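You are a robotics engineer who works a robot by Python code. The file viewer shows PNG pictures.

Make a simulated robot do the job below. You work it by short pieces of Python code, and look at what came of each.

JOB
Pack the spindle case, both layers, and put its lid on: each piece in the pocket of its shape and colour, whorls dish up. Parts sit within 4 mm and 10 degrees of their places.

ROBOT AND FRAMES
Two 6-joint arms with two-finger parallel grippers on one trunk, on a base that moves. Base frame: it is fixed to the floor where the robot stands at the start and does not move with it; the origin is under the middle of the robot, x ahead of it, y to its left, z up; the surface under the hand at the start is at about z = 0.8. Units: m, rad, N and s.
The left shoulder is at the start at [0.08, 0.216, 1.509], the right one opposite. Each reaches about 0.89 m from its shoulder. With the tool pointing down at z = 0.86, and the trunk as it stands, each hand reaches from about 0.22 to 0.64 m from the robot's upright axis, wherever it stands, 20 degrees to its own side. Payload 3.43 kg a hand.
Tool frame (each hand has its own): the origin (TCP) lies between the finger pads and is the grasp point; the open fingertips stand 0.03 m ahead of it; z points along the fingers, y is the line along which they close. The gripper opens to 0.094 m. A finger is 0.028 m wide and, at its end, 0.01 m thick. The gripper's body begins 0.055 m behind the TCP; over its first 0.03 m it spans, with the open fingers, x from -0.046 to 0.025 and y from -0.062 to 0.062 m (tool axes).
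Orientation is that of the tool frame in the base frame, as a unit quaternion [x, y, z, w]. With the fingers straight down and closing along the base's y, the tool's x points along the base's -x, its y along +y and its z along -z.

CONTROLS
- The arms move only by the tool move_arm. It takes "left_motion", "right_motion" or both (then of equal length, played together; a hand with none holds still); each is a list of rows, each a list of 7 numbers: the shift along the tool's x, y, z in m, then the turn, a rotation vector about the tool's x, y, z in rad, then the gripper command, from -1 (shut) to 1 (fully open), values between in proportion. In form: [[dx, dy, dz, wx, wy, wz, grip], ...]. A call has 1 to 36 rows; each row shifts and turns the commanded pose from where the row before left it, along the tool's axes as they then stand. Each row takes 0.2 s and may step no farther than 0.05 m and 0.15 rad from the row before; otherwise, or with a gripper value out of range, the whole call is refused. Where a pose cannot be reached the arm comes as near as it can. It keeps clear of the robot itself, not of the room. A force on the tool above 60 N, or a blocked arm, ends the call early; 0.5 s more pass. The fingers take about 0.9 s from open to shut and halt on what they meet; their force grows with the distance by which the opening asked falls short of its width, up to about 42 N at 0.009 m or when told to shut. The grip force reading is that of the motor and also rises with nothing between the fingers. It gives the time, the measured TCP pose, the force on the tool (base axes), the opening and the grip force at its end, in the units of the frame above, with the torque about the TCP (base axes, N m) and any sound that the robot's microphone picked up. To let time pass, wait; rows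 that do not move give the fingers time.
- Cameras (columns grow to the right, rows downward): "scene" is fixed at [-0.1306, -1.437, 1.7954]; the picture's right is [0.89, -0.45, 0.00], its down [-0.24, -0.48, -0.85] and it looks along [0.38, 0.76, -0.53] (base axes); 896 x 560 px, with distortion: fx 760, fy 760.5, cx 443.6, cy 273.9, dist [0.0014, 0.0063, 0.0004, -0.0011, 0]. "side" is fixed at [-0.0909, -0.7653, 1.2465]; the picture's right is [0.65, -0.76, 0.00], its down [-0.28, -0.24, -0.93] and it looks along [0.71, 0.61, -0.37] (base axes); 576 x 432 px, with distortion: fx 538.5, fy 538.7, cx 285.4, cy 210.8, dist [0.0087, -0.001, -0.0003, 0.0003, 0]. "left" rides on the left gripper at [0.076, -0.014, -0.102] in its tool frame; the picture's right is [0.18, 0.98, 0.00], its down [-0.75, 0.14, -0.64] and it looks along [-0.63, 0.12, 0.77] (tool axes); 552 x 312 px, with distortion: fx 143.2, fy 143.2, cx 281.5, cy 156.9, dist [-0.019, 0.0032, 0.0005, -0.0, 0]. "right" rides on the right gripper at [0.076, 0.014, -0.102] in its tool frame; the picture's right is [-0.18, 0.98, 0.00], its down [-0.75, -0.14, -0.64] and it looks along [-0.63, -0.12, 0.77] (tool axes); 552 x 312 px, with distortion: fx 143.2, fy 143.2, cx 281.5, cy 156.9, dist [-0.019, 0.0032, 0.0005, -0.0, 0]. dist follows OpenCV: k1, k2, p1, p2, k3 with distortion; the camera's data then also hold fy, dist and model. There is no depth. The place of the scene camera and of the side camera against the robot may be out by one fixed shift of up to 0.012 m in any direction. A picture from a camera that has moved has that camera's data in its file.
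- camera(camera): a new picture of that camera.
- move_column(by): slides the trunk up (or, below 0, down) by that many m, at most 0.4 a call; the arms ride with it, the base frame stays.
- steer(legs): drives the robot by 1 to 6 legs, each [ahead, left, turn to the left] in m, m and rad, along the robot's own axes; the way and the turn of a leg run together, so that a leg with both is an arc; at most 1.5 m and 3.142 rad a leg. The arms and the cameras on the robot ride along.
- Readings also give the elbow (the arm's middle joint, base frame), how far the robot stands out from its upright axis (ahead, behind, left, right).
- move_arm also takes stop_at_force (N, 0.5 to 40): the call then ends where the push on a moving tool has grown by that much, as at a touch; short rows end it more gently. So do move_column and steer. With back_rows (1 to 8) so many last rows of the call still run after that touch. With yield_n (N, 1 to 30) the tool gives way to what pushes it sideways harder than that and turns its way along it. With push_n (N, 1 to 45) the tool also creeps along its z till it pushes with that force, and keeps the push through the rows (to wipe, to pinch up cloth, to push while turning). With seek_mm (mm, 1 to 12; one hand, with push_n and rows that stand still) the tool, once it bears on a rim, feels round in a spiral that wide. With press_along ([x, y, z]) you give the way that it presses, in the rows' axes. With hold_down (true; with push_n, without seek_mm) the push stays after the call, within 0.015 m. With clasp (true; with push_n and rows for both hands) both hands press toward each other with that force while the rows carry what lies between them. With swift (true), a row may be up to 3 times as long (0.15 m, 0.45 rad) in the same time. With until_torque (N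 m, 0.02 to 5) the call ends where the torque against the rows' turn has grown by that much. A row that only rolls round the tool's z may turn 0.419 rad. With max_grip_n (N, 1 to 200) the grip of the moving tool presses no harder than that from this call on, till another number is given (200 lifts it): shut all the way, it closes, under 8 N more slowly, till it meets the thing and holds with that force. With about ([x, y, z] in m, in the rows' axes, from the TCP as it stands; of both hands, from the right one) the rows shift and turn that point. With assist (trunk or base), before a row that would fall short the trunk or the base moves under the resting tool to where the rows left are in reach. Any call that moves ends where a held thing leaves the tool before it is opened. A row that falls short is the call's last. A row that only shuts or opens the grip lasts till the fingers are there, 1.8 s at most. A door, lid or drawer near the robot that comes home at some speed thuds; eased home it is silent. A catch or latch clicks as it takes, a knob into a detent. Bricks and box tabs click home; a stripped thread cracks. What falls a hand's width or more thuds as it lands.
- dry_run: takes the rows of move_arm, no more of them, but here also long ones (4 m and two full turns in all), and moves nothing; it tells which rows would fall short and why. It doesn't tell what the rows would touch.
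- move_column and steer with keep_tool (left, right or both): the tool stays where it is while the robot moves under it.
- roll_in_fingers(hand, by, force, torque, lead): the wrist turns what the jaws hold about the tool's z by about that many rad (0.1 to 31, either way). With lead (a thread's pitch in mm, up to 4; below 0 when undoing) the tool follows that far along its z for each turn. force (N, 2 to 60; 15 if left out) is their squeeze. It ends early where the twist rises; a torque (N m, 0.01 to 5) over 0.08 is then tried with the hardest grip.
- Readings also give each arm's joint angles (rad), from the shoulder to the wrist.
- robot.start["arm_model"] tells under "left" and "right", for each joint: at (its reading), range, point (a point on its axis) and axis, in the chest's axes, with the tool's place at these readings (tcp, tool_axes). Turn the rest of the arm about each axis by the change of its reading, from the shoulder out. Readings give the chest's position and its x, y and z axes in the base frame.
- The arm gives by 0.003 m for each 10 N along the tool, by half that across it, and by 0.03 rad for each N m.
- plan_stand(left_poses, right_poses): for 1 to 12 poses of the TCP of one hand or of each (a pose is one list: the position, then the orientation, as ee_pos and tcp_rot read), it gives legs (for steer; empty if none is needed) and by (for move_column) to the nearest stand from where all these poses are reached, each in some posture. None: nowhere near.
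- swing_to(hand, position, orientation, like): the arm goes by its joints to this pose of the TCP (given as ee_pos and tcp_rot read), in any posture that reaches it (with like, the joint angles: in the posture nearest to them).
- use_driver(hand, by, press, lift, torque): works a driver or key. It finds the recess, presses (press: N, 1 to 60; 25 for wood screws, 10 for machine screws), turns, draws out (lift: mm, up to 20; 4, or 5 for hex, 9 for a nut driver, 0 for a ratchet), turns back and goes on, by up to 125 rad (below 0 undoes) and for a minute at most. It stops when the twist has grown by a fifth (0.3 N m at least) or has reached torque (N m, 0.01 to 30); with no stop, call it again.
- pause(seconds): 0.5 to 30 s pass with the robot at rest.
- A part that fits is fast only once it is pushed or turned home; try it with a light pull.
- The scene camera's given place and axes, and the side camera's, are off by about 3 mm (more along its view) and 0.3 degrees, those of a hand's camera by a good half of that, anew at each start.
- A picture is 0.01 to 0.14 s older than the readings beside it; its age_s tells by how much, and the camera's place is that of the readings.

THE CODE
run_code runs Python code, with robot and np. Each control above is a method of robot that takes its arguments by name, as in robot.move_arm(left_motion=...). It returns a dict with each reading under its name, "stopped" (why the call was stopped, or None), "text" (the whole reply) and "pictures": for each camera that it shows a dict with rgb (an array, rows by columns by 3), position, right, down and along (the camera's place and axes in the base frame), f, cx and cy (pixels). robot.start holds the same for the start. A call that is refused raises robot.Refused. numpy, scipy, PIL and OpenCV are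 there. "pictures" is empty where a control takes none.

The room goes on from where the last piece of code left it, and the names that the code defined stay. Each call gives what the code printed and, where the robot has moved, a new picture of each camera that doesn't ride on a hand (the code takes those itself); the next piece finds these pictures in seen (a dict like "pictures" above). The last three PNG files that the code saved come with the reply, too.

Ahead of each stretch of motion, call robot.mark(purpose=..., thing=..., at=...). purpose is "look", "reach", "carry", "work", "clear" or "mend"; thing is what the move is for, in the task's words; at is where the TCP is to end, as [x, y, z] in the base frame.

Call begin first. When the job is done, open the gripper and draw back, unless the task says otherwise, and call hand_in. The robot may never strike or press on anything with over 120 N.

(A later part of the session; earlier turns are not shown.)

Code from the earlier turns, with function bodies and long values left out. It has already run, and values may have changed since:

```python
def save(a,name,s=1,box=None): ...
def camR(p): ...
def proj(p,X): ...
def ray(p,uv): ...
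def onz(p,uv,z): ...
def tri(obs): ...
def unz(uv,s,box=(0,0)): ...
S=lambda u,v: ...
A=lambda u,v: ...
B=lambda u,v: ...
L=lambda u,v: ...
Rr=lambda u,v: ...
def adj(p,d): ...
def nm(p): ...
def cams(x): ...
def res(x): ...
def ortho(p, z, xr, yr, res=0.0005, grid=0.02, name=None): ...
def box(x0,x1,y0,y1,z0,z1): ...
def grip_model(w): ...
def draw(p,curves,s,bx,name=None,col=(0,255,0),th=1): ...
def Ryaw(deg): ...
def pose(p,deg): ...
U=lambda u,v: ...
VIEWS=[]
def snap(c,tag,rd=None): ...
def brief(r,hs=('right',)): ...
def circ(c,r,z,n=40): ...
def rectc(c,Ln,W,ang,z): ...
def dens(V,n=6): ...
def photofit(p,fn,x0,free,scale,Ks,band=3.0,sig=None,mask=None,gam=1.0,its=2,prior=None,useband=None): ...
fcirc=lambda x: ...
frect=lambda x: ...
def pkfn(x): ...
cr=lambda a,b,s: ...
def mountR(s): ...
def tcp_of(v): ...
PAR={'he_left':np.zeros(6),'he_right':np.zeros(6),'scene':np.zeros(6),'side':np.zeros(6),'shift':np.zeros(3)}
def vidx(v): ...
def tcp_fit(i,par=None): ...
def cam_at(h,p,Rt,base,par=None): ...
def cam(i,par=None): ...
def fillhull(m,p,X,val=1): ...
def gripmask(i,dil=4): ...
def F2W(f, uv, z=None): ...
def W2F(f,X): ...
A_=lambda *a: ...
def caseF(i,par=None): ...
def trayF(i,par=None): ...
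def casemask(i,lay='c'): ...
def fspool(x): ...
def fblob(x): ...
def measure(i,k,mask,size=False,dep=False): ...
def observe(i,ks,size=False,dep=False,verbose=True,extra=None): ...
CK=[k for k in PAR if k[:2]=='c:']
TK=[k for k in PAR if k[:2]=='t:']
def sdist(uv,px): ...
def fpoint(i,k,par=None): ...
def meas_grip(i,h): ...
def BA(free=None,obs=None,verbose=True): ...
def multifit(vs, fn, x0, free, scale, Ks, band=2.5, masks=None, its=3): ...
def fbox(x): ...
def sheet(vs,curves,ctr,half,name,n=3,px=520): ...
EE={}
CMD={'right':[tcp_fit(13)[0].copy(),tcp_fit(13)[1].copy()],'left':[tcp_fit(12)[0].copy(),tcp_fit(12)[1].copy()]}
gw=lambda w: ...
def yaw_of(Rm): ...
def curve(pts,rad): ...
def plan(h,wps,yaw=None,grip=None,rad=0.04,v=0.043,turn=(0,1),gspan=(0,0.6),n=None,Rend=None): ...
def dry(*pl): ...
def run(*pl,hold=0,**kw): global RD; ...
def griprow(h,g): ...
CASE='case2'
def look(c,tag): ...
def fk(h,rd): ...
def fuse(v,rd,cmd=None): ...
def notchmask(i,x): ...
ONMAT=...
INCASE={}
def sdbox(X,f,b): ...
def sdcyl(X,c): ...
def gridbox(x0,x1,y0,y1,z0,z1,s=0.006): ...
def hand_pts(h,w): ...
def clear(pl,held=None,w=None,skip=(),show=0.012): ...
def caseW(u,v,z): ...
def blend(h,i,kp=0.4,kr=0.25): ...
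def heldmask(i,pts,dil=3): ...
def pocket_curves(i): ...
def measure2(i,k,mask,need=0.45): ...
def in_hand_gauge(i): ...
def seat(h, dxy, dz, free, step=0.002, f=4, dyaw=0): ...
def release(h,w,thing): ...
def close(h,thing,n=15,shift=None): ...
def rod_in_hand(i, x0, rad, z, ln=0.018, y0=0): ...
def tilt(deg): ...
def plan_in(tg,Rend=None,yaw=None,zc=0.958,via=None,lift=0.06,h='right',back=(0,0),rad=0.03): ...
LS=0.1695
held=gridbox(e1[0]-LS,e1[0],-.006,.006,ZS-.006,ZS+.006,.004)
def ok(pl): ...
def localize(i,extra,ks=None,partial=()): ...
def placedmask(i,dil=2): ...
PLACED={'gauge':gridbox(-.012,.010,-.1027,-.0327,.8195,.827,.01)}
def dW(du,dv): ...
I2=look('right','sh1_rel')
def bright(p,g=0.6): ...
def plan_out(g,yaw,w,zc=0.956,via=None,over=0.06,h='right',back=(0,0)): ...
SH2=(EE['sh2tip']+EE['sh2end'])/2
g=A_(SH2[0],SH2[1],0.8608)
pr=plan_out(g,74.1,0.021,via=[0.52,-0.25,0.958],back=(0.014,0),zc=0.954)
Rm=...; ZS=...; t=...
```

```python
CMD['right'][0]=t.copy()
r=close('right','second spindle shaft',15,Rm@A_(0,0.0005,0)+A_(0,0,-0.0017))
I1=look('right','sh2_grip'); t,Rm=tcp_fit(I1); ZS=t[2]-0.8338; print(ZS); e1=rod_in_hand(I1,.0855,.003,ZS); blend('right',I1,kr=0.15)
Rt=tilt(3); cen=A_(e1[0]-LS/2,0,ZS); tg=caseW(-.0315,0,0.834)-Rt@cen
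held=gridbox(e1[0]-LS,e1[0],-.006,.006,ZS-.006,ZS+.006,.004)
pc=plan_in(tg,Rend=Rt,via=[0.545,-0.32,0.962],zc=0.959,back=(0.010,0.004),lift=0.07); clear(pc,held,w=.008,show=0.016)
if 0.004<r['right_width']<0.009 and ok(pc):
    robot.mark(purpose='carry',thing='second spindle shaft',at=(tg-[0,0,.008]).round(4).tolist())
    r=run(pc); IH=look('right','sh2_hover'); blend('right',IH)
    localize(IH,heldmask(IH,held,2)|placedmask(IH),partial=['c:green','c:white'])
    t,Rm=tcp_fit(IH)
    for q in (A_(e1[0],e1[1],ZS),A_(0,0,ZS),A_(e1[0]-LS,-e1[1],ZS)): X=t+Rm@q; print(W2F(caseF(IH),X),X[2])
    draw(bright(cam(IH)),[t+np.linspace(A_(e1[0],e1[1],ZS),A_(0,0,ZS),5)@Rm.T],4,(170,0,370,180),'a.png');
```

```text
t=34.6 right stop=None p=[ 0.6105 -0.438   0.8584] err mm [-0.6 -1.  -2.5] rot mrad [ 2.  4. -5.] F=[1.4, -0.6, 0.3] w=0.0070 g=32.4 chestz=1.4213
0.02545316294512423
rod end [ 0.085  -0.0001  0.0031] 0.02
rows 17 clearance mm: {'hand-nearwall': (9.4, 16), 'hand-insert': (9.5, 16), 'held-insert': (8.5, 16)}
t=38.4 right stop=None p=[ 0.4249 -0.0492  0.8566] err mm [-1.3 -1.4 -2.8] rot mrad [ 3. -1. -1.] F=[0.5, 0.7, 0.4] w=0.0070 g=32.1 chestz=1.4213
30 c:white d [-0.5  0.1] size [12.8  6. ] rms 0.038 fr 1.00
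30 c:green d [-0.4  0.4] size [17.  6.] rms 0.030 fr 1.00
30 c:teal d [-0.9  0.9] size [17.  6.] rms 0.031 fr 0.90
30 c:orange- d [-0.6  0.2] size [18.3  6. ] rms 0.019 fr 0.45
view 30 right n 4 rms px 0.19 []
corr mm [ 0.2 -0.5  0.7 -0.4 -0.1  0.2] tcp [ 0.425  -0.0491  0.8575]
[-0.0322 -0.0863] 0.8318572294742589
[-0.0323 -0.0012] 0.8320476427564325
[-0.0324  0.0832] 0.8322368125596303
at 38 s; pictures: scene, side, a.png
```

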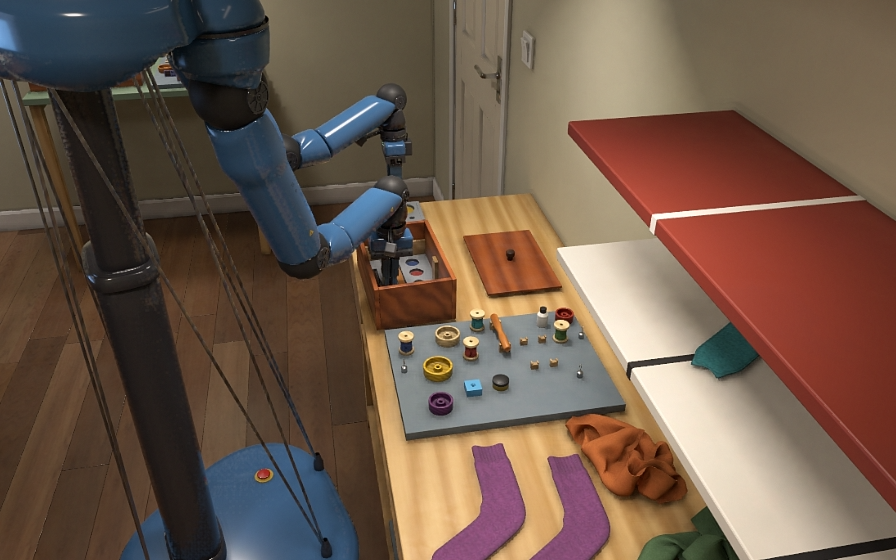

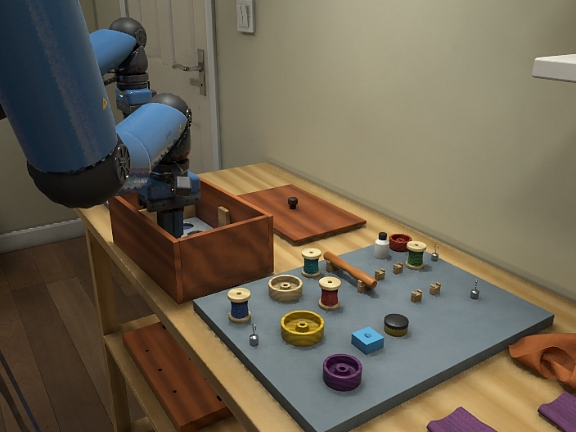

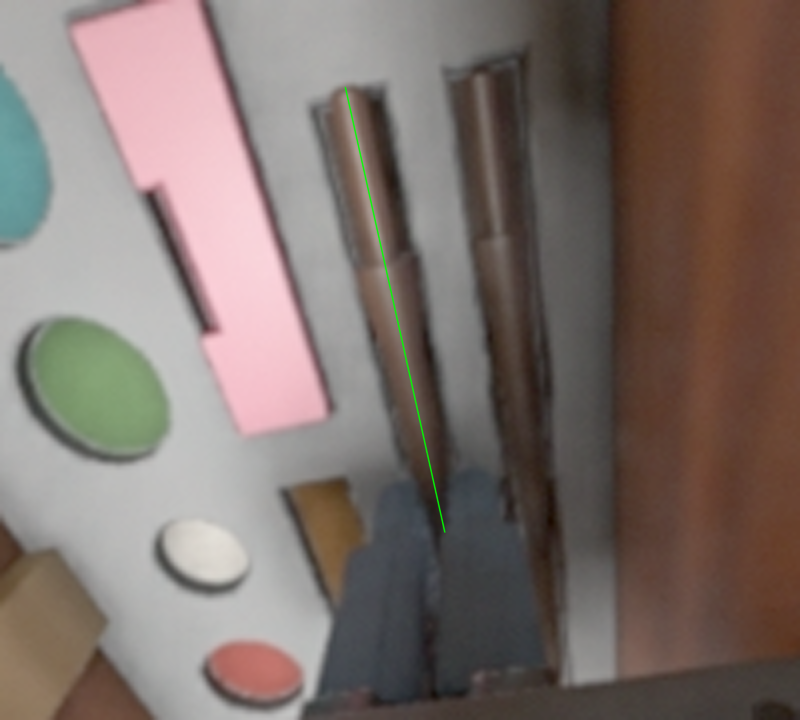

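```python
r=seat('right',dW(0.0008,0.0014),0.0046,0.003)
release('right',0.0135,'second spindle shaft')
I2=look('right','sh2_rel'); blend('right',I2,.3,.2); localize(I2,heldmask(I2,held,2)|placedmask(I2),partial=['c:green','c:white'])
PLACED['sh2']=gridbox(-.0375,-.0255,-.085,.085,.8195,.825,.01)
a1=draw(bright(cam(I2)),[np.linspace(caseW(u,-.0848,.819),caseW(u,.0848,.819),20) for u in(-.0315,-.0564)],3,(170,0,370,180))
# orange stick: convex hull of a cylinder
def frod(x):
    a=np.radians(x[4]); e=A_(np.cos(a),np.sin(a),0); n=A_(-e[1],e[0],0); th=np.linspace(0,6.283,16)[:,None]
    return [np.vstack([x[:3]+s*(x[3]/2-d)*e+rr*(np.cos(th)*n+np.sin(th)*A_(0,0,1)) for s,r_ in((1,x[5]),(-1,x[6])) for d,rr in((0,r_-.0015),(.002,r_))])]
NO=A_(.5507,-.3377,.8386,.12,74,.008,.008); ms={}
vs=[0,1,3,5,12,15]+[i for i,v in enumerate(VIEWS) if v['tag'] in('sh1_pre','sh2_pre')]
for i in vs:
    m=np.zeros(VIEWS[i]['rgb'].shape[:2],np.uint8); fillhull(m,cam(i),np.vstack([rectc(NO,.045,.024,74,z) for z in(.828,.849)]))
    if i==12: fillhull(m,cam(i),np.vstack([circ((.528,-.28),.018,z) for z in (.818,.857)]))
    ms[i]=gripmask(i,3)|(m>0)
NO=multifit(vs,frod,NO,list(range(7)),[.001]*4+[.5,.0005,.0005],[16,8],masks=ms,its=4); print(NO)
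Q=frod(NO)[0]; sheet([1,12,vs[-2]],[Q[j*16:(j+1)*16] for j in range(4)],NO[:3],0.07,'b.png',px=420)
save(a1,'a.png')
```

```text
t=39.2 right stop=None p=[ 0.4264 -0.0481  0.8525] err mm [-0.3 -1.2 -1.3] rot mrad [ 2. -1. -1.] F=[0.1, -0.1, -0.5] w=0.0070 g=31.9 chestz=1.4213
t=40.0 right stop=None p=[ 0.4266 -0.048   0.8523] err mm [-0.1 -1.1 -1.5] rot mrad [ 2. -1. -1.] F=[0.0, -0.4, 0.3] w=0.0137 g=0.1 chestz=1.4213
31 c:white d [-0.3  0.1] size [12.8  6. ] rms 0.039 fr 1.00
31 c:green d [-0.2  0.6] size [17.  6.] rms 0.031 fr 1.00
31 c:teal d [-0.7  0.9] size [17.  6.] rms 0.032 fr 0.80
view 31 right n 3 rms px 0.36 []
corr mm [-0.  -0.5  0.5 -0.3 -0.1  0.1] tcp [ 0.4266 -0.0482  0.8528]
[ 0.549  -0.3383  0.8403  0.1108 75.1063  0.0074  0.0066]
at 40 s; pictures: scene, side, b.png, a.png
```

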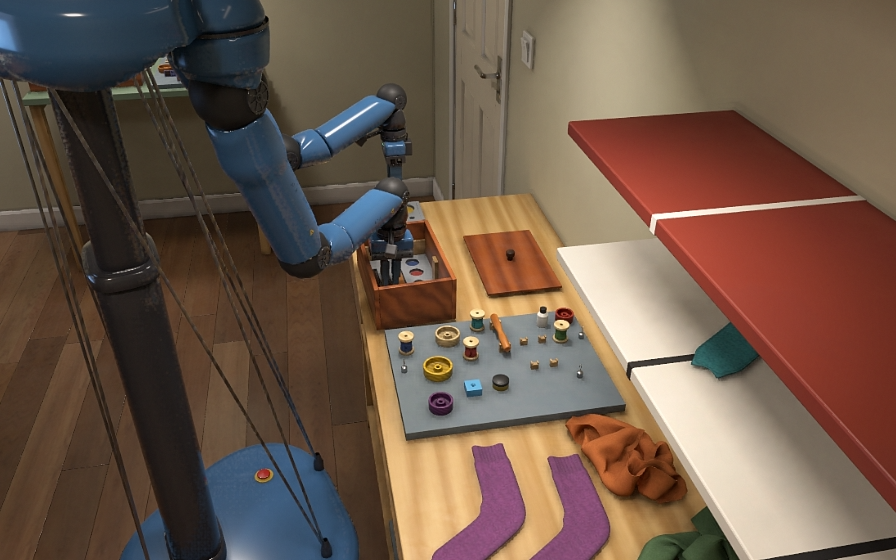

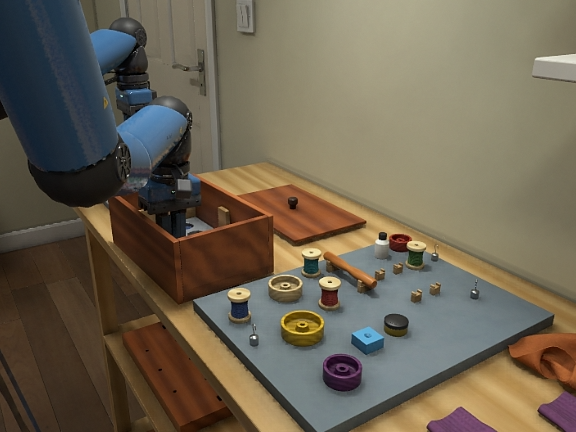

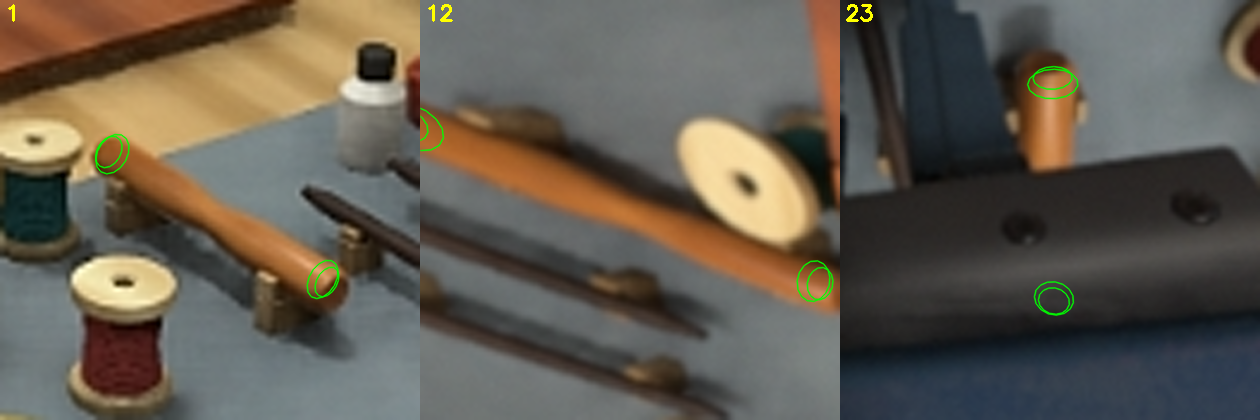

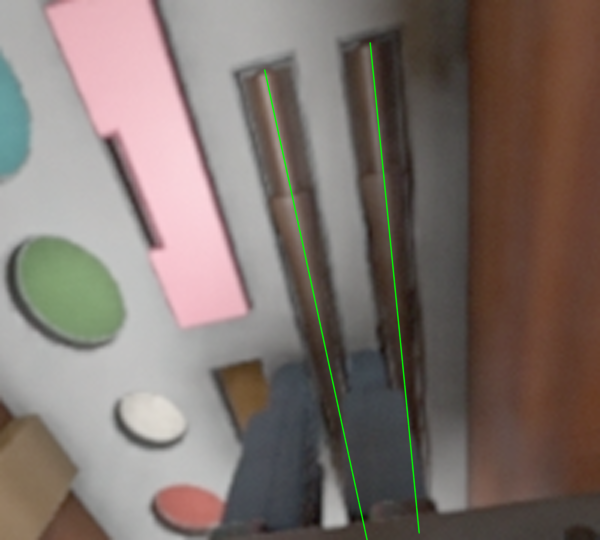

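```python
NO=A_(.5505,-.3380,.838,.12,74,.008,.008)
g=A_(NO[0],NO[1],0.8645)
pr=plan_out(g,74,0.028,via=None,back=(0.010,0),zc=0.957,over=0.095); clear(pr)
if ok(pr):
    robot.mark(purpose='reach',thing='orange stick',at=g.round(4).tolist())
    r=run(pr); I1=look('right','nos_pre'); blend('right',I1,.3,.2)
    t,Rm=tcp_fit(I1); ZS=t[2]-.838; print(t,Rm.T@(NO[:3]-t))
    Q=frod(NO)[0]; draw(cam(I1),[Q[j*16:(j+1)*16] for j in range(4)],4,(190,20,380,190),'a.png');
```

```text
rows 15 clearance mm: {'hand-nearwall': (6.0, 0), 'hand-insert': (5.5, 0)}
t=43.6 right stop=None p=[ 0.5508 -0.3378  0.8644] err mm [ 0.3  0.2 -0.1] rot mrad [-6. -2.  4.] F=[0.7, 0.2, -0.1] w=0.0277 g=0.1 chestz=1.4213
[ 0.5508 -0.3375  0.8642] [0.0005 0.0003 0.0262]
at 44 s; pictures: scene, side, a.png
```

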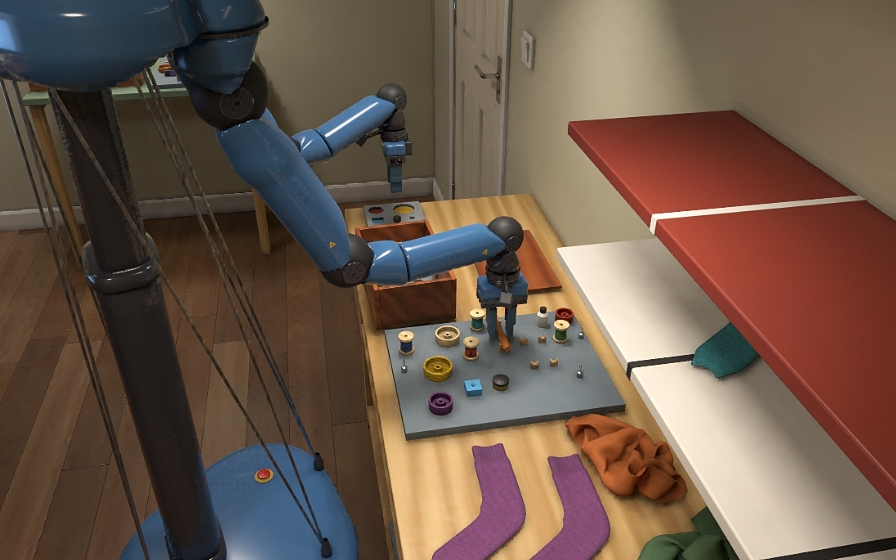

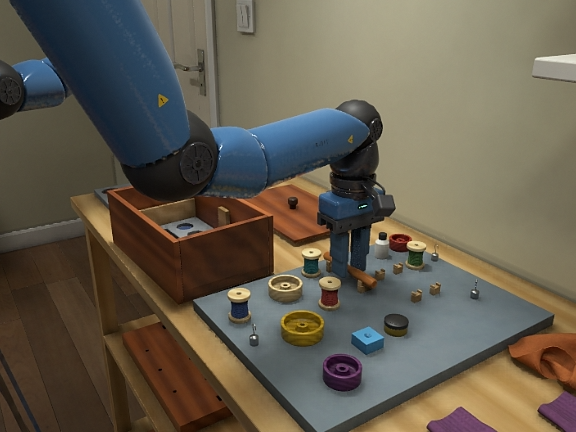

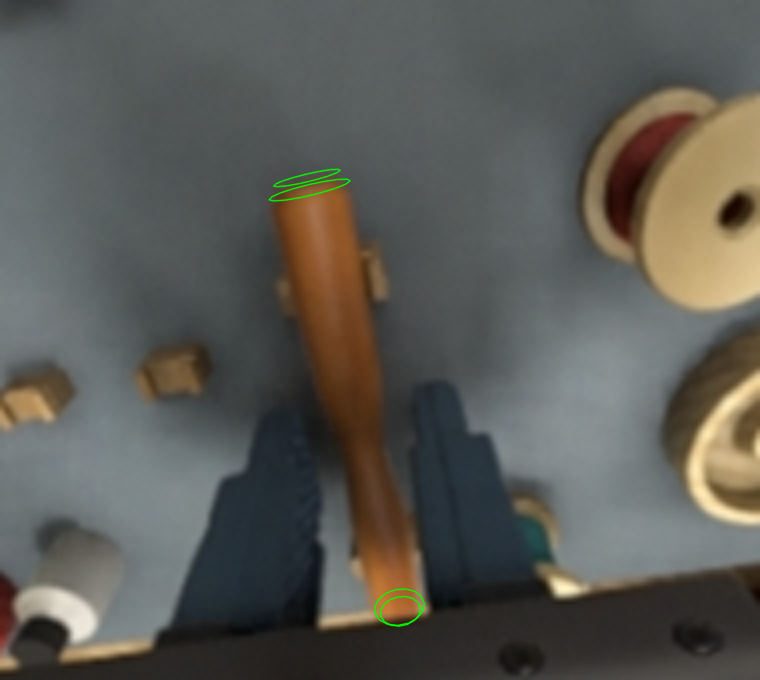

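```python
r=close('right','orange stick',15)
I1=look('right','nos_grip'); t,Rm=tcp_fit(I1); ZS=t[2]-0.838; print(ZS); blend('right',I1,.4,.15)
def chroma(p,ch=(0,2)):
    a=p['rgb'].astype(float); c=(a[...,ch[0]]-a[...,ch[1]])/(a.sum(2)+30); q=dict(p); q['rgb']=np.repeat(np.clip(128+300*c,0,255)[...,None],3,2).astype(np.uint8); return q
def stick_end(i,x0=.060,ch=True):
    t,Rm=tcp_fit(i); a=np.linspace(0,6.283,24)
    fn=lambda x:[t+np.vstack([np.stack([a*0+xx,x[1]+(x[2]-s)*np.cos(a),ZS+(x[2]-s)*np.sin(a)],1) for xx,s in((x[0],.0012),(x[0]-.0015,0),(x[0]-.05,0))])@Rm.T]
    keep=np.zeros(VIEWS[i]['rgb'].shape[:2],np.uint8); fillhull(keep,cam(i),t+gridbox(x0-.011,x0+.008,-.014,.014,ZS,ZS+.0001)@Rm.T)
    o=photofit(chroma(cam(i)) if ch else cam(i),fn,[x0,0,.008],[0,1,2],[.001,.001,.0005],[3,8],mask=keep==0,its=3); print('end',o['x'],round(o['rms'],3)); return o['x']
e1=stick_end(I1); stick_end(I1,ch=False)
Rt=tilt(0); cen=A_(e1[0]-.06,0,ZS); PO=(PAR['c:orange+']+PAR['c:orange-'])/2; print(PO,PAR['c:orange+']-PAR['c:orange-'])
tg=caseW(*PO,0.8345)-Rt@cen
held=gridbox(e1[0]-.12,e1[0],-.008,.008,ZS-.008,ZS+.008,.004)
pc=plan_in(tg,Rend=Rt,via=None,zc=0.962,back=(0.002,-0.003),lift=0.102); clear(pc,held,w=.014,show=0.016)
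if 0.008<r['right_width']<0.018 and ok(pc):
    robot.mark(purpose='carry',thing='orange stick',at=(tg-[0,0,.008]).round(4).tolist())
    r=run(pc); IH=look('right','nos_hover'); blend('right',IH,.3,.2)
    localize(IH,heldmask(IH,held,2)|placedmask(IH),partial=['c:green','c:white','c:red'])
    t,Rm=tcp_fit(IH)
    for q in (A_(e1[0],e1[1],ZS),A_(0,0,ZS),A_(e1[0]-.12,-e1[1],ZS)): X=t+Rm@q; print(W2F(caseF(IH),X),X[2])
    save(np.hstack([draw(bright(cam(I1)),[],4,(210,20,330,190)),draw(bright(cam(IH)),[pocket_curves(IH)[j] for j in(1,2,3,5)],4,(170,20,350,190))]),'a.png')
```

```text
t=45.3 right stop=None p=[ 0.5506 -0.3383  0.8645] err mm [ 0.  -0.5  0.1] rot mrad [-5.  1.  3.] F=[-0.3, -0.4, 0.2] w=0.0136 g=11.8 chestz=1.4213
0.02627648007964023
end [0.0584 0.0002 0.0075] 0.026
end [0.0578 0.0001 0.0074] 0.019
[-0.0006  0.0449] [-0.      0.1218]
rows 15 clearance mm: {'hand-insert': (11.6, 14), 'held-insert': (7.3, 14), 'held-teal_sp': (13.7, 0)}
t=48.8 right stop=None p=[ 0.4647 -0.0126  0.8613] err mm [ 0.2 -0.3  0.5] rot mrad [-5.  3. -4.] F=[0.3, -0.1, -0.1] w=0.0136 g=12.8 chestz=1.4213
34 c:white d [-0.6  0.9] size [12.8  6. ] rms 0.035 fr 1.00
34 c:green d [-0.7  1.2] size [17.  6.] rms 0.031 fr 0.83
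34 c:red [-0.6  0.5] 0.029 0.59
view 34 right n 3 rms px 0.24 []
corr mm [ 0.4 -0.8  0.4 -0.2 -0.1  0. ] tcp [ 0.4645 -0.0129  0.8616]
[-0.0009 -0.0158] 0.8356620213959708
[-0.0004  0.0426] 0.8353255403306289
[0.0001 0.1041] 0.8349706993232976
at 49 s; pictures: scene, side, a.png
```

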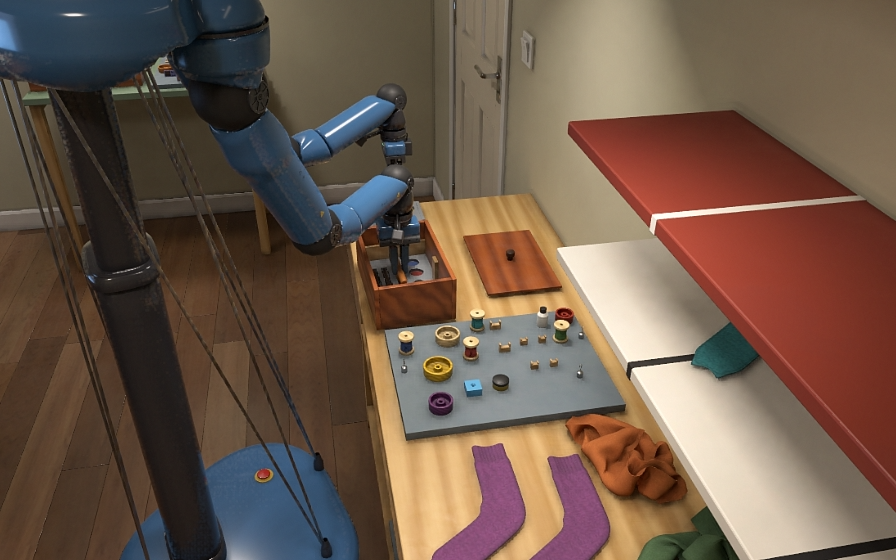

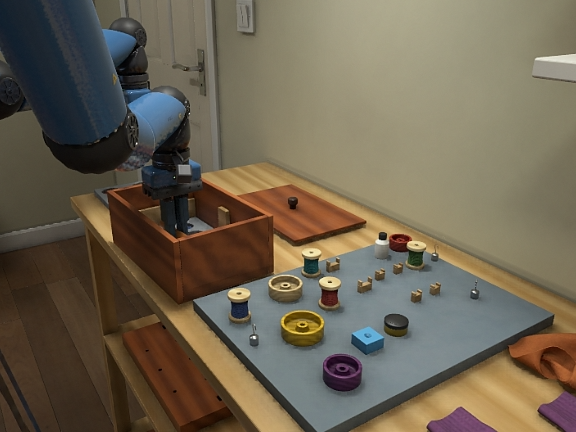

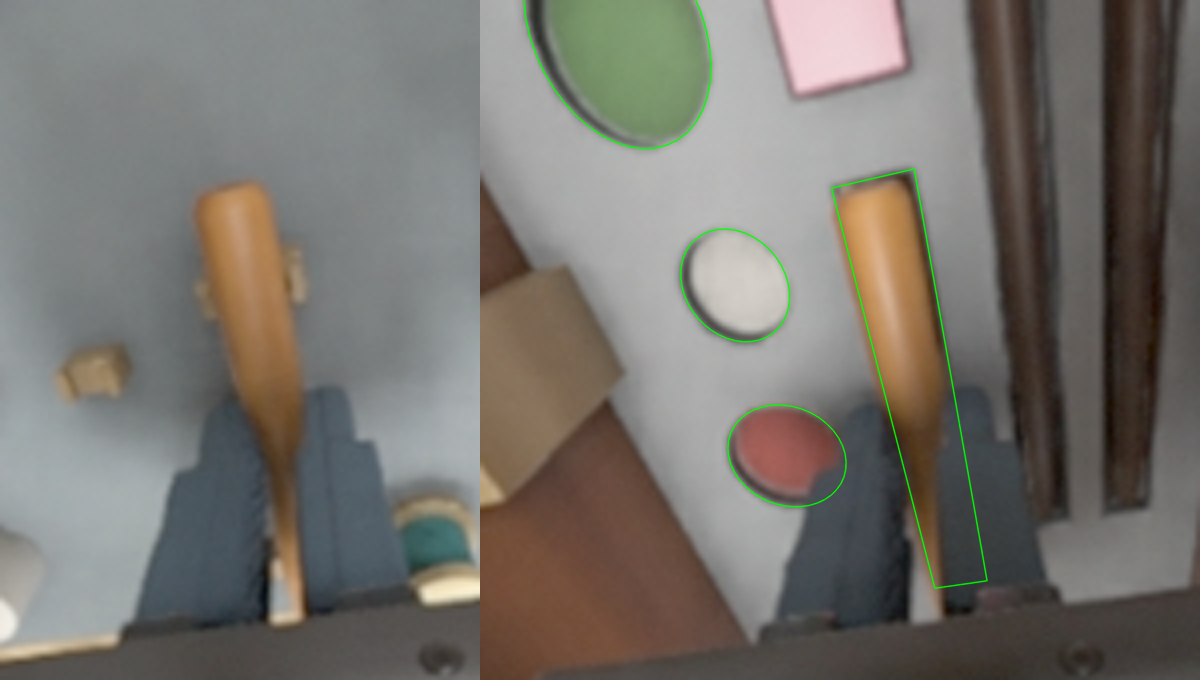

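```python
r=seat('right',dW(-0.0002,0.0010),0.0093,0.005,dyaw=0.4)
I2=look('right','nos_seat'); localize(I2,heldmask(I2,held,2)|placedmask(I2),partial=['c:green','c:white','c:red'])
t,Rm=tcp_fit(I2); e=stick_end(I2,.058)
for q in (A_(e1[0],e1[1],ZS),A_(e1[0]-.12,-e1[1],ZS)): X=t+Rm@q; print(W2F(caseF(I2),X),X[2])
if not r['stopped'] or t[2]<0.8535:
    release('right',0.021,'orange stick'); I3=look('right','nos_rel'); blend('right',I3,.3,.2); localize(I3,heldmask(I3,held,2)|placedmask(I3),partial=['c:green','c:white','c:red'])
    Q=frod(A_(*caseW(*PO,.822),.12,PAR[CASE][2]+90,.008,.008))[0]
    draw(bright(cam(I3)),[Q[j*16:(j+1)*16] for j in (0,2)],4,(170,20,350,190),'a.png')
```

```text
t=50.1 right stop=None p=[ 0.4658 -0.0121  0.8524] err mm [ 1.4 -0.9  0.8] rot mrad [ 4. -1. -3.] F=[0.2, 0.2, -0.4] w=0.0136 g=12.4 chestz=1.4213
35 c:white d [0.2 0.8] size [12.8  6. ] rms 0.043 fr 1.00
35 c:green d [0.2 1. ] size [17.  6.] rms 0.037 fr 0.76
35 c:red [0.4 0.6] 0.037 0.6
view 35 right n 3 rms px 0.22 []
corr mm [-0.2 -0.8  0.1 -0.2  0.  -0. ] tcp [ 0.4647 -0.0126  0.8516]
end [0.0586 0.0006 0.0081] 0.018
[-0.0003 -0.0153] 0.8251498560016832
[-0.0004  0.1047] 0.8255148483787051
t=50.7 right stop=None p=[ 0.4661 -0.0121  0.8521] err mm [ 1.7 -0.9  0.5] rot mrad [ 4. -1. -3.] F=[0.1, -1.5, 0.9] w=0.0214 g=0.2 chestz=1.4213
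36 c:white d [0.1 0.8] size [12.8  6. ] rms 0.037 fr 1.00
36 c:green d [0.1 1. ] size [17.  6.] rms 0.032 fr 0.73
36 c:red [0.2 0.6] 0.031 0.5
view 36 right n 3 rms px 0.21 []
corr mm [-0.2 -0.8  0.1 -0.2  0.  -0. ] tcp [ 0.4651 -0.0126  0.8513]
at 51 s; pictures: scene, side, a.png
```

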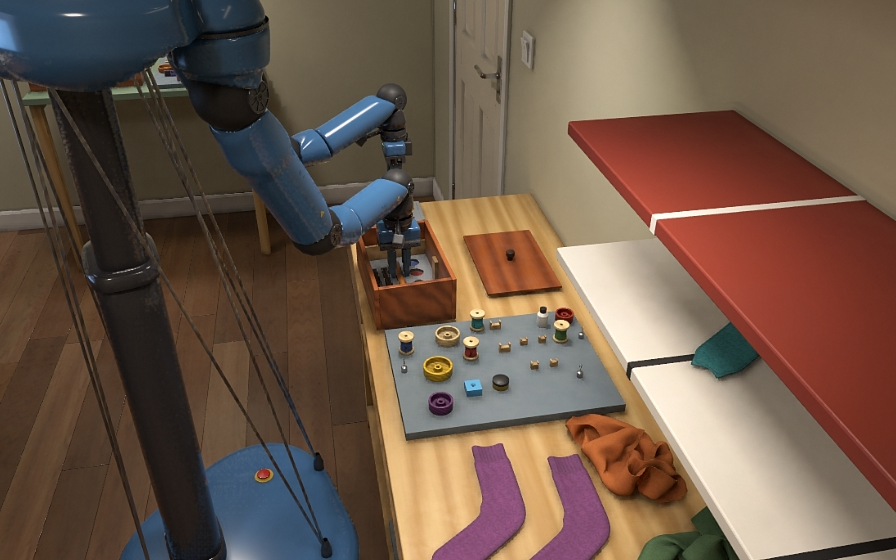

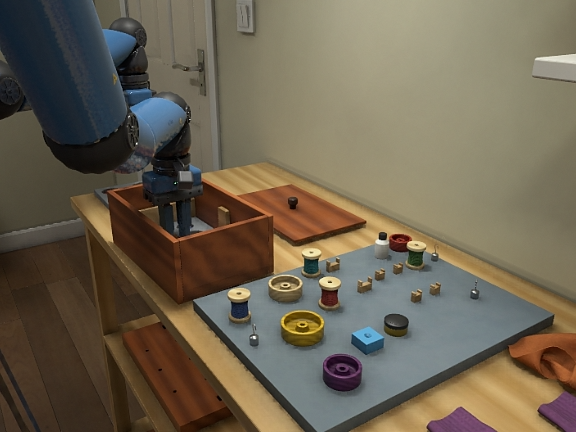

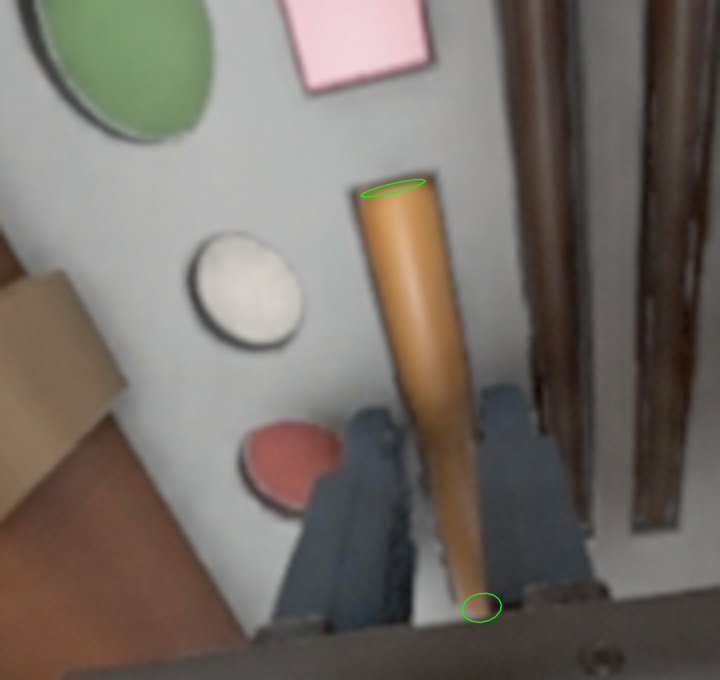

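```python
PLACED['stick']=gridbox(-.0086,.0074,-.0155,.1053,.8195,.830,.01)
cy=PAR[CASE][2]+90
def spool_in_hand(i,zs,c0=(0,0),show=None):
    t,Rm=tcp_fit(i); p=cam(i); W=lambda Q:t+Q@Rm.T; g=gripmask(i,2)
    o=photofit(p,lambda x:[W(circ(x,x[2],zs,20))],[*c0,.003],[0,1,2],[.0007]*3,[3,3],band=2.5,its=3); hole=o['x']
    o=photofit(p,lambda x:[W(np.vstack([circ(x,x[2],zs+.0012),circ(x,x[2],zs+.004)])),W(circ(x,x[2]-.001,zs))],[*hole[:2],.0163],[0,1,2],[.001]*3,[12,8,8],mask=g); top=o['x']
    m=np.zeros(g.shape,np.uint8); fillhull(m,p,W(np.vstack([circ(hole,.0135,zs),circ(hole,.0135,zs+.034)]))); fillhull(m,p,W(circ(hole,.018,zs+.003)))
    o=photofit(p,lambda x:[W(np.vstack([circ(x,x[2],zs+.038),circ(x,x[2],zs+.0355)]))],[*hole[:2],.016],[0,1],[.001]*3,[12,12],mask=g|(m>0)); bot=o['x']
    print('hole',(hole*1000).round(1),'top',(top*1000).round(1),'bottom',(bot*1000).round(1))
    cur=[W(circ(hole,.003,zs)),W(circ(hole,.016,zs+.001)),W(circ(hole,.016,zs+.038))]
    return hole,top,bot,cur
def reach(key,thing,ztcp,w,yaw=None,**kw):
    global I1
    g=A_(*ONMAT[key][:2],ztcp); pr=plan_out(g,cy if yaw is None else yaw,w,**kw); clear(pr,show=0.008)
    if not ok(pr): return None
    robot.mark(purpose='reach',thing=thing,at=g.round(4).tolist()); run(pr); I1=look('right',key+'_pre'); blend('right',I1,.3,.2); return I1
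if reach('blue_sp','blue spool',0.8625,0.046,via=[0.44,-0.25,0.955],over=0.065,zc=0.955):
    t,Rm=tcp_fit(I1); ZS=t[2]-.857; print(ZS,Rm.T@(PAR['p:blue_sp']-t))
    hole,top,bot,cur=spool_in_hand(I1,ZS,(Rm.T@(PAR['p:blue_sp']-t))[:2])
    draw(bright(cam(I1),.8),cur,4,(200,60,370,190),'a.png')
```

```text
rows 14 clearance mm: {'hand-insert': (4.6, 0), 'hand-blue_sp': (7.0, 12)}
t=54.0 right stop=None p=[ 0.3591 -0.2861  0.8647] err mm [-0.4 -0.4  2.2] rot mrad [0. 3. 6.] F=[-0.2, -0.1, 0.3] w=0.0453 g=0.1 chestz=1.4213
0.00751358939745328 [-0.0006 -0.      0.0066]
hole [-2.3 -0.1  3.3] top [-2.3 -0.8 16.5] bottom [-3.  -0.8 16. ]
at 54 s; pictures: scene, side, a.png
```

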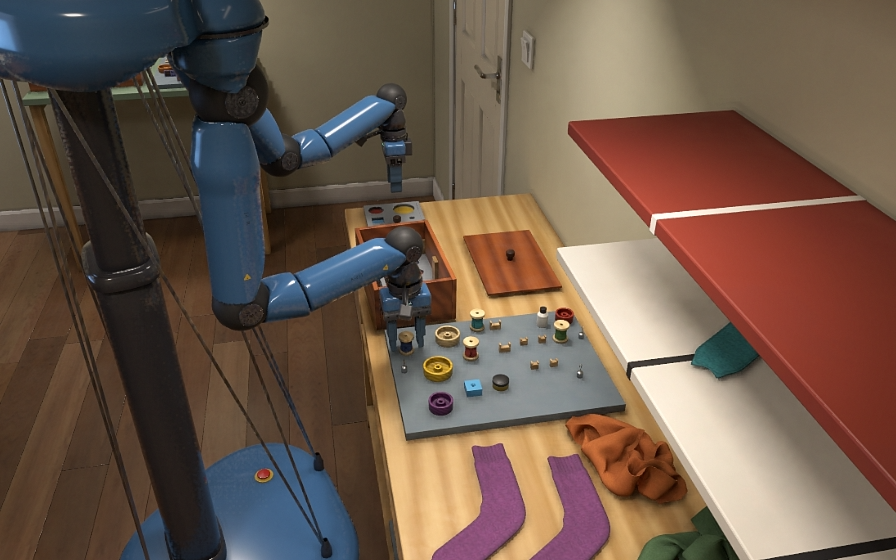

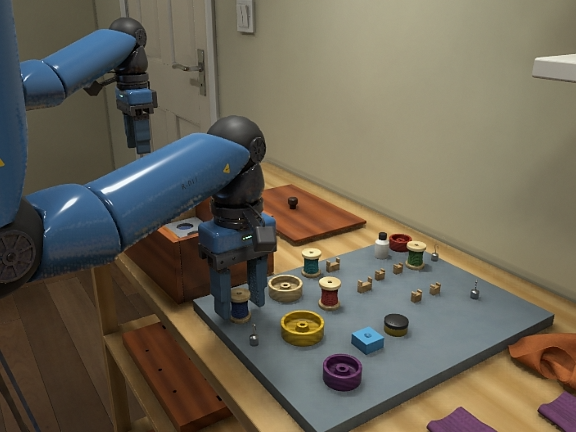

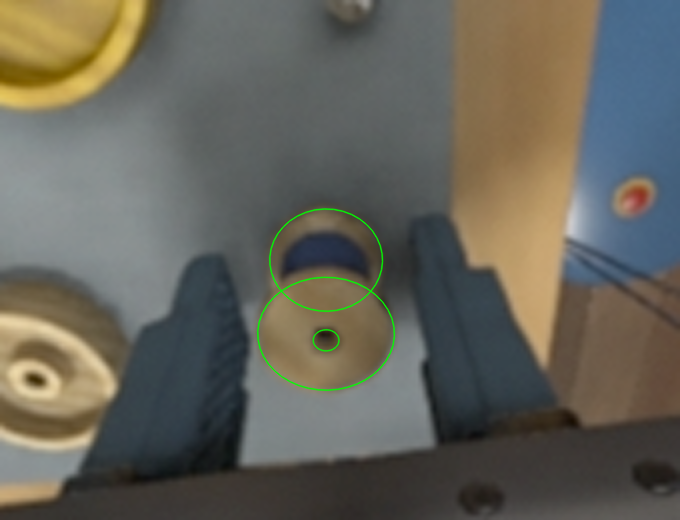

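```python
def cylpts(c,r_,z0,z1):
    return np.vstack([circ(c,rr,z,24) for z in np.linspace(z0,z1,max(2,int(abs(z1-z0)/.005)+2)) for rr in (r_,r_/2)])
def spool_pick(key,thing,pk,via,zc=0.969,lift=0.065):
    global I1,ZS,held,CEN,IH,SP0
    r=close('right',thing,15); I1=look('right',key+'_grip'); blend('right',I1,.4,.15)
    t,Rm=tcp_fit(I1); ZS=(t[2]+tcp_fit(I1-1)[0][2])/2-.857; print('ZS',ZS,t[2]-.857)
    SP0=spool_in_hand(I1,ZS,(hole[0],0)); CEN=A_((SP0[1][0]+SP0[2][0])/2,0,ZS+.039)
    held=cylpts(CEN,.016,ZS,ZS+.039); tg=caseW(*PAR['c:'+pk],0.8195+.006)-tilt(0)@CEN
    pc=plan_in(tg,Rend=tilt(0),via=via,zc=zc,back=(-0.008,0),lift=lift); clear(pc,held,w=.032,skip=[key],show=0.012)
    if not(0.029<r['right_width']<0.034 and ok(pc)): return False
    ONMAT.pop(key); robot.mark(purpose='carry',thing=thing,at=(tg-[0,0,.012]).round(4).tolist())
    run(pc); IH=look('right',key+'_hover'); blend('right',IH,.3,.2); return True
def spool_hover(pk,partial):
    global DXY,DZ
    localize(IH,heldmask(IH,held,2)|placedmask(IH),partial=partial)
    h_,t_,b_,cur=spool_in_hand(IH,ZS,CEN[:2]); t,Rm=tcp_fit(IH); X=t+Rm@CEN; P_=fpoint(IH,'c:'+pk)
    DXY=P_[:2]-X[:2]; DZ=X[2]-0.8135; print('to go',W2F(caseF(IH),P_)-W2F(caseF(IH),X),'down',DZ)
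    return draw(bright(cam(IH),.7),pocket_curves(IH)[:5]+cur[2:],4,(170,0,370,180),'a.png')
if spool_pick('blue_sp','blue spool','blue',[0.475,-0.265,0.968]): spool_hover('blue',['c:blue','c:red','c:white'])
```

```text
t=55.5 right stop=None p=[ 0.3593 -0.2856  0.8644] err mm [-0.1  0.2  1.3] rot mrad [-2.  5. -5.] F=[-0.6, -1.2, 1.2] w=0.0312 g=12.0 chestz=1.4213
ZS 0.007624322715277465 0.0077350560331017615
hole [-2.3  1.1  3.4] top [-2.4 -0.1 16.5] bottom [-2.9 -0.7 16. ]
rows 16 clearance mm: {'hand-farwall': (7.5, 15), 'held-rightwall': (11.6, 6), 'held-insert': (6.3, 15)}
t=59.1 right stop=None p=[0.5147 0.0267 0.8713] err mm [-1.4  1.4 -0.8] rot mrad [3. 3. 2.] F=[0.5, -0.6, -0.1] w=0.0312 g=12.2 chestz=1.4213
39 c:red d [-0.2  1.4] size [17.  6.] rms 0.020 fr 1.00
39 c:white [-0.5  1.3] 0.041 1.0
view 39 right n 2 rms px 0.16 []
corr mm [ 0.3 -1.2 -0.2 -0.2 -0.1  0.2] tcp [0.5159 0.0257 0.8711]
hole [-1.7 -0.1  2.7] top [-2.7 -0.3 16.8] bottom [-2.5  0.  16. ]
to go [ 0.0005 -0.0005] down 0.010988860131641465
at 59 s; pictures: scene, side, a.png
```

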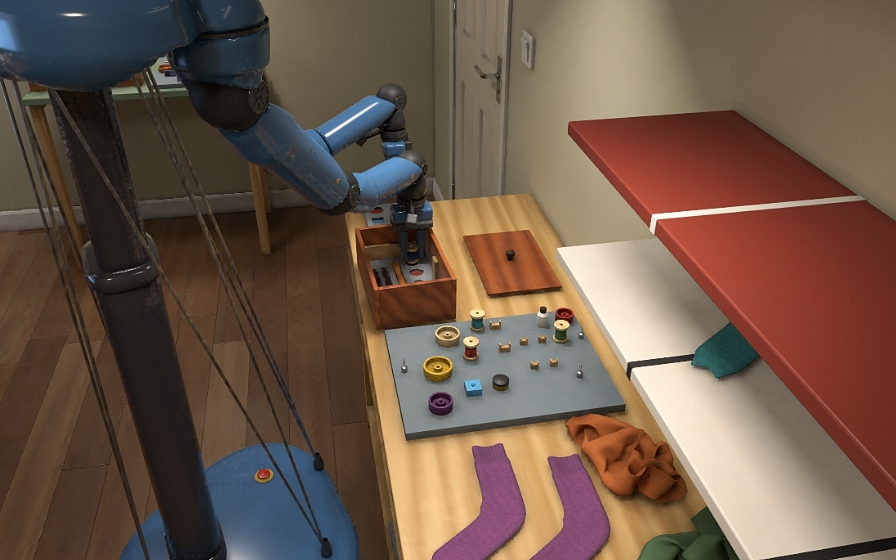

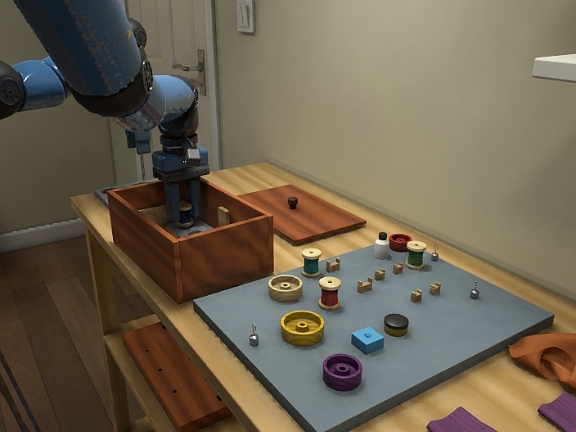

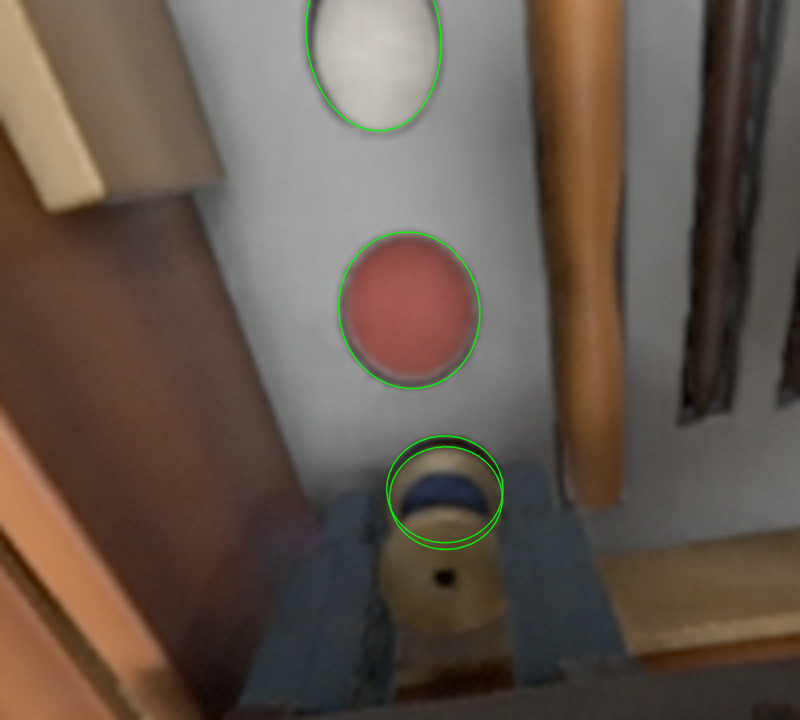

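```python
def seat_round(key,thing,pk,w,partial,floor=0.8135,rad=.016,H=.039,lay='c',extra=0.0005,f=4):
    global I2
    r=seat('right',DXY,DZ+extra,max(0.002,DZ-0.0075),f=f)
    I2=look('right',key+'_seat'); ks=CK if lay=='c' else TK
    localize(I2,heldmask(I2,held,2)|placedmask(I2),ks=ks,partial=partial)
    t,Rm=tcp_fit(I2); X=t+Rm@CEN; print('bottom z',X[2],'off',W2F(caseF(I2),X)-W2F(caseF(I2),fpoint(I2,lay+':'+pk)))
    if r['stopped']: CMD['right'][0]=t.copy()
    else: blend('right',I2,.3,.2)
    if X[2]<floor+0.0028:
        release('right',w,thing); Pw=fpoint(I2,lay+':'+pk); uv=W2F(caseF(I2),Pw)
        PLACED[key]=cylpts(uv,rad,floor+.006,floor+H); INCASE[key]=(Pw[0],Pw[1],rad,floor+H); return True
    return False
done=seat_round('blue_sp','blue spool','blue',0.0375,['c:red','c:white']); print(done)
def check_spool(key,pk,partial):
    i=look('right',key+'_rel'); localize(i,heldmask(i,held,2)|placedmask(i),partial=partial); t,Rm=tcp_fit(i); zs=t[2]-0.853
    h_,t_,b_,cur=spool_in_hand(i,zs,CEN[:2]); print('top centre off pocket',W2F(caseF(i),t+Rm@A_(*t_[:2],zs))-PAR['c:'+pk])
    draw(bright(cam(i),.7),[circ(fpoint(i,'c:'+pk),.017,.8195),circ(fpoint(i,'c:'+pk),.016,.852)],5,(220,70,340,180),'a.png')
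if done: check_spool('blue_sp','blue',['c:red','c:white'])
```

```text
t=60.8 right stop=None p=[0.5165 0.025  0.8588] err mm [ 0.2 -0.2 -1.6] rot mrad [1. 1. 1.] F=[0.0, 0.0, -0.4] w=0.0312 g=11.5 chestz=1.4213
40 c:red d [0.5 0.4] size [17.  6.] rms 0.029 fr 1.00
40 c:white [0.2 0.8] 0.045 1.0
view 40 right n 2 rms px 0.22 []
corr mm [-0.4 -0.6  0.2 -0.2  0.1  0.1] tcp [0.5161 0.0243 0.8591]
bottom z 0.8124495237260597 off [ 0.0001 -0.001 ]
t=61.4 right stop=None p=[0.5162 0.0253 0.8596] err mm [-0.   0.4 -0.4] rot mrad [3. 2. 1.] F=[0.3, 0.2, -0.5] w=0.0381 g=0.0 chestz=1.4213
True
41 c:red d [0.2 0.9] size [17.  6.] rms 0.026 fr 1.00
41 c:white [-0.   1.5] 0.041 1.0
view 41 right n 2 rms px 0.31 []
corr mm [-0.1 -1.1  0.3 -0.3  0.1  0.2] tcp [0.5164 0.0244 0.8594]
hole [-3.  -0.1  3.8] top [-2.  -0.1 16.2] bottom [-2.2 -0.2 16. ]
top centre off pocket [ 0.0006 -0.0014]
at 61 s; pictures: scene, side, a.png
```

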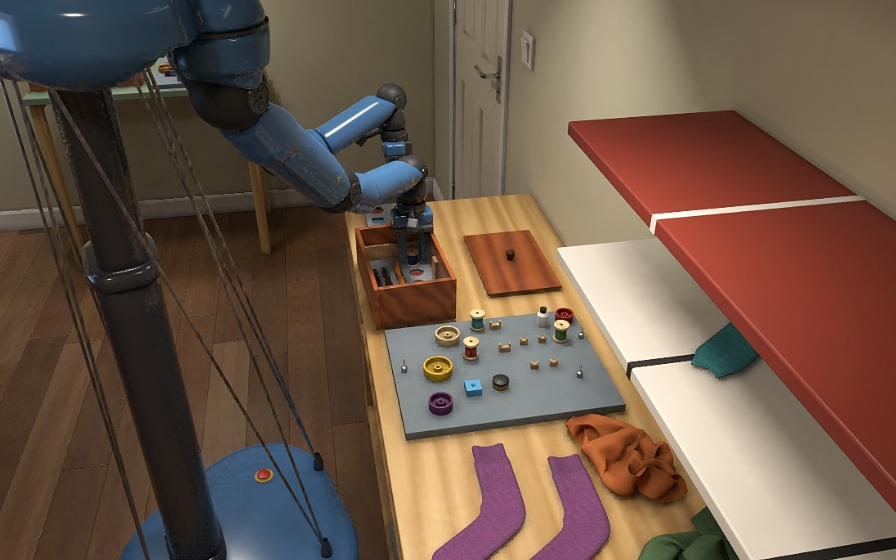

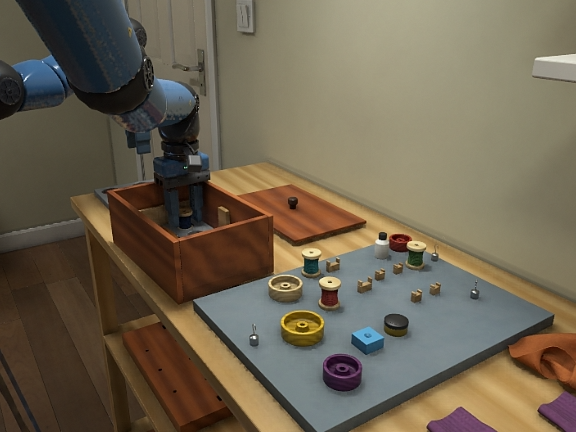

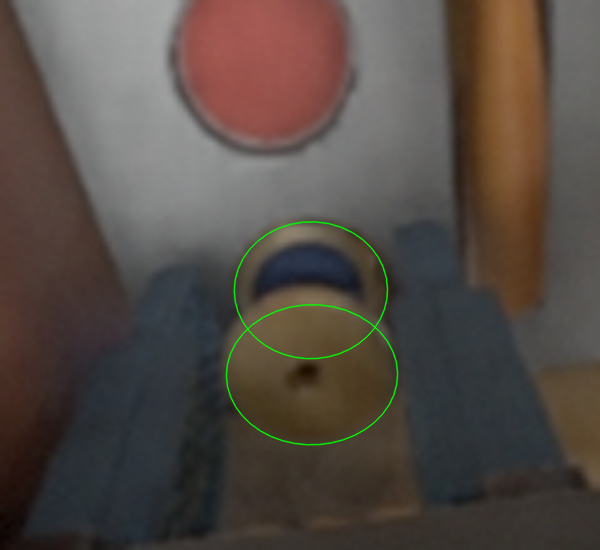

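```python
def pre_spool(key):
    global hole
    t,Rm=tcp_fit(I1); zs=t[2]-.857; c=Rm.T@(A_(*ONMAT[key][:2],.857)-t); print('expected',c)
    hole,top,bot,cur=spool_in_hand(I1,zs,c[:2]); hole=top
    return abs(top[0])<0.005 and abs(top[1])<0.003
if reach('red_sp','red spool',0.8625,0.046,over=0.09,zc=0.957,back=(-0.006,0)) and pre_spool('red_sp'):
    if spool_pick('red_sp','red spool','red',None,zc=0.972,lift=0.107): spool_hover('red',['c:green','c:white'])
```

```text
rows 16 clearance mm: {'hand-farwall': (4.6, 0), 'hand-red_sp': (7.0, 14), 'hand-blue_sp': (1.7, 1)}
t=65.1 right stop=None p=[ 0.4687 -0.3612  0.86  ] err mm [ 0.2 -0.2 -2.5] rot mrad [0. 3. 2.] F=[0.1, 0.5, -1.0] w=0.0458 g=0.1 chestz=1.4213
expected [0.0004 0.0005 0.0038]
hole [0.8 0.8 2.6] top [-0.1  0.3 16.3] bottom [-1.5 -0.  16. ]
t=66.8 right stop=None p=[ 0.4697 -0.3602  0.862 ] err mm [1.  0.7 0. ] rot mrad [-3.  3.  3.] F=[-0.7, 0.4, 1.6] w=0.0315 g=12.4 chestz=1.4213
ZS 0.004480513938838304 0.005178729551480243
hole [ 0.2 -0.5  3.1] top [-0.1 -0.2 16.3] bottom [-1.6  0.2 16. ]
rows 16 clearance mm: {'hand-farwall': (7.9, 15), 'held-insert': (6.3, 15)}
t=70.5 right stop=None p=[ 0.5063 -0.0205  0.8685] err mm [ 0.6 -1.5 -0.5] rot mrad [-2. -1.  3.] F=[0.5, -0.5, -0.4] w=0.0315 g=12.1 chestz=1.4213
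44 c:white d [ 0.3 -0.1] size [12.8  6. ] rms 0.039 fr 1.00
44 c:green [ 0.  -0.1] 0.027 1.0
view 44 right n 2 rms px 0.12 []
corr mm [-0.1  0.1  0.   0.   0.   0.1] tcp [ 0.5059 -0.0203  0.8685]
hole [-0.8 -0.1  3.8] top [-0.2 -0.2 16.4] bottom [-1.3 -0.2 16. ]
to go [-0.0004  0.0013] down 0.011471047219686725
at 70 s; pictures: scene, side, a.png
```

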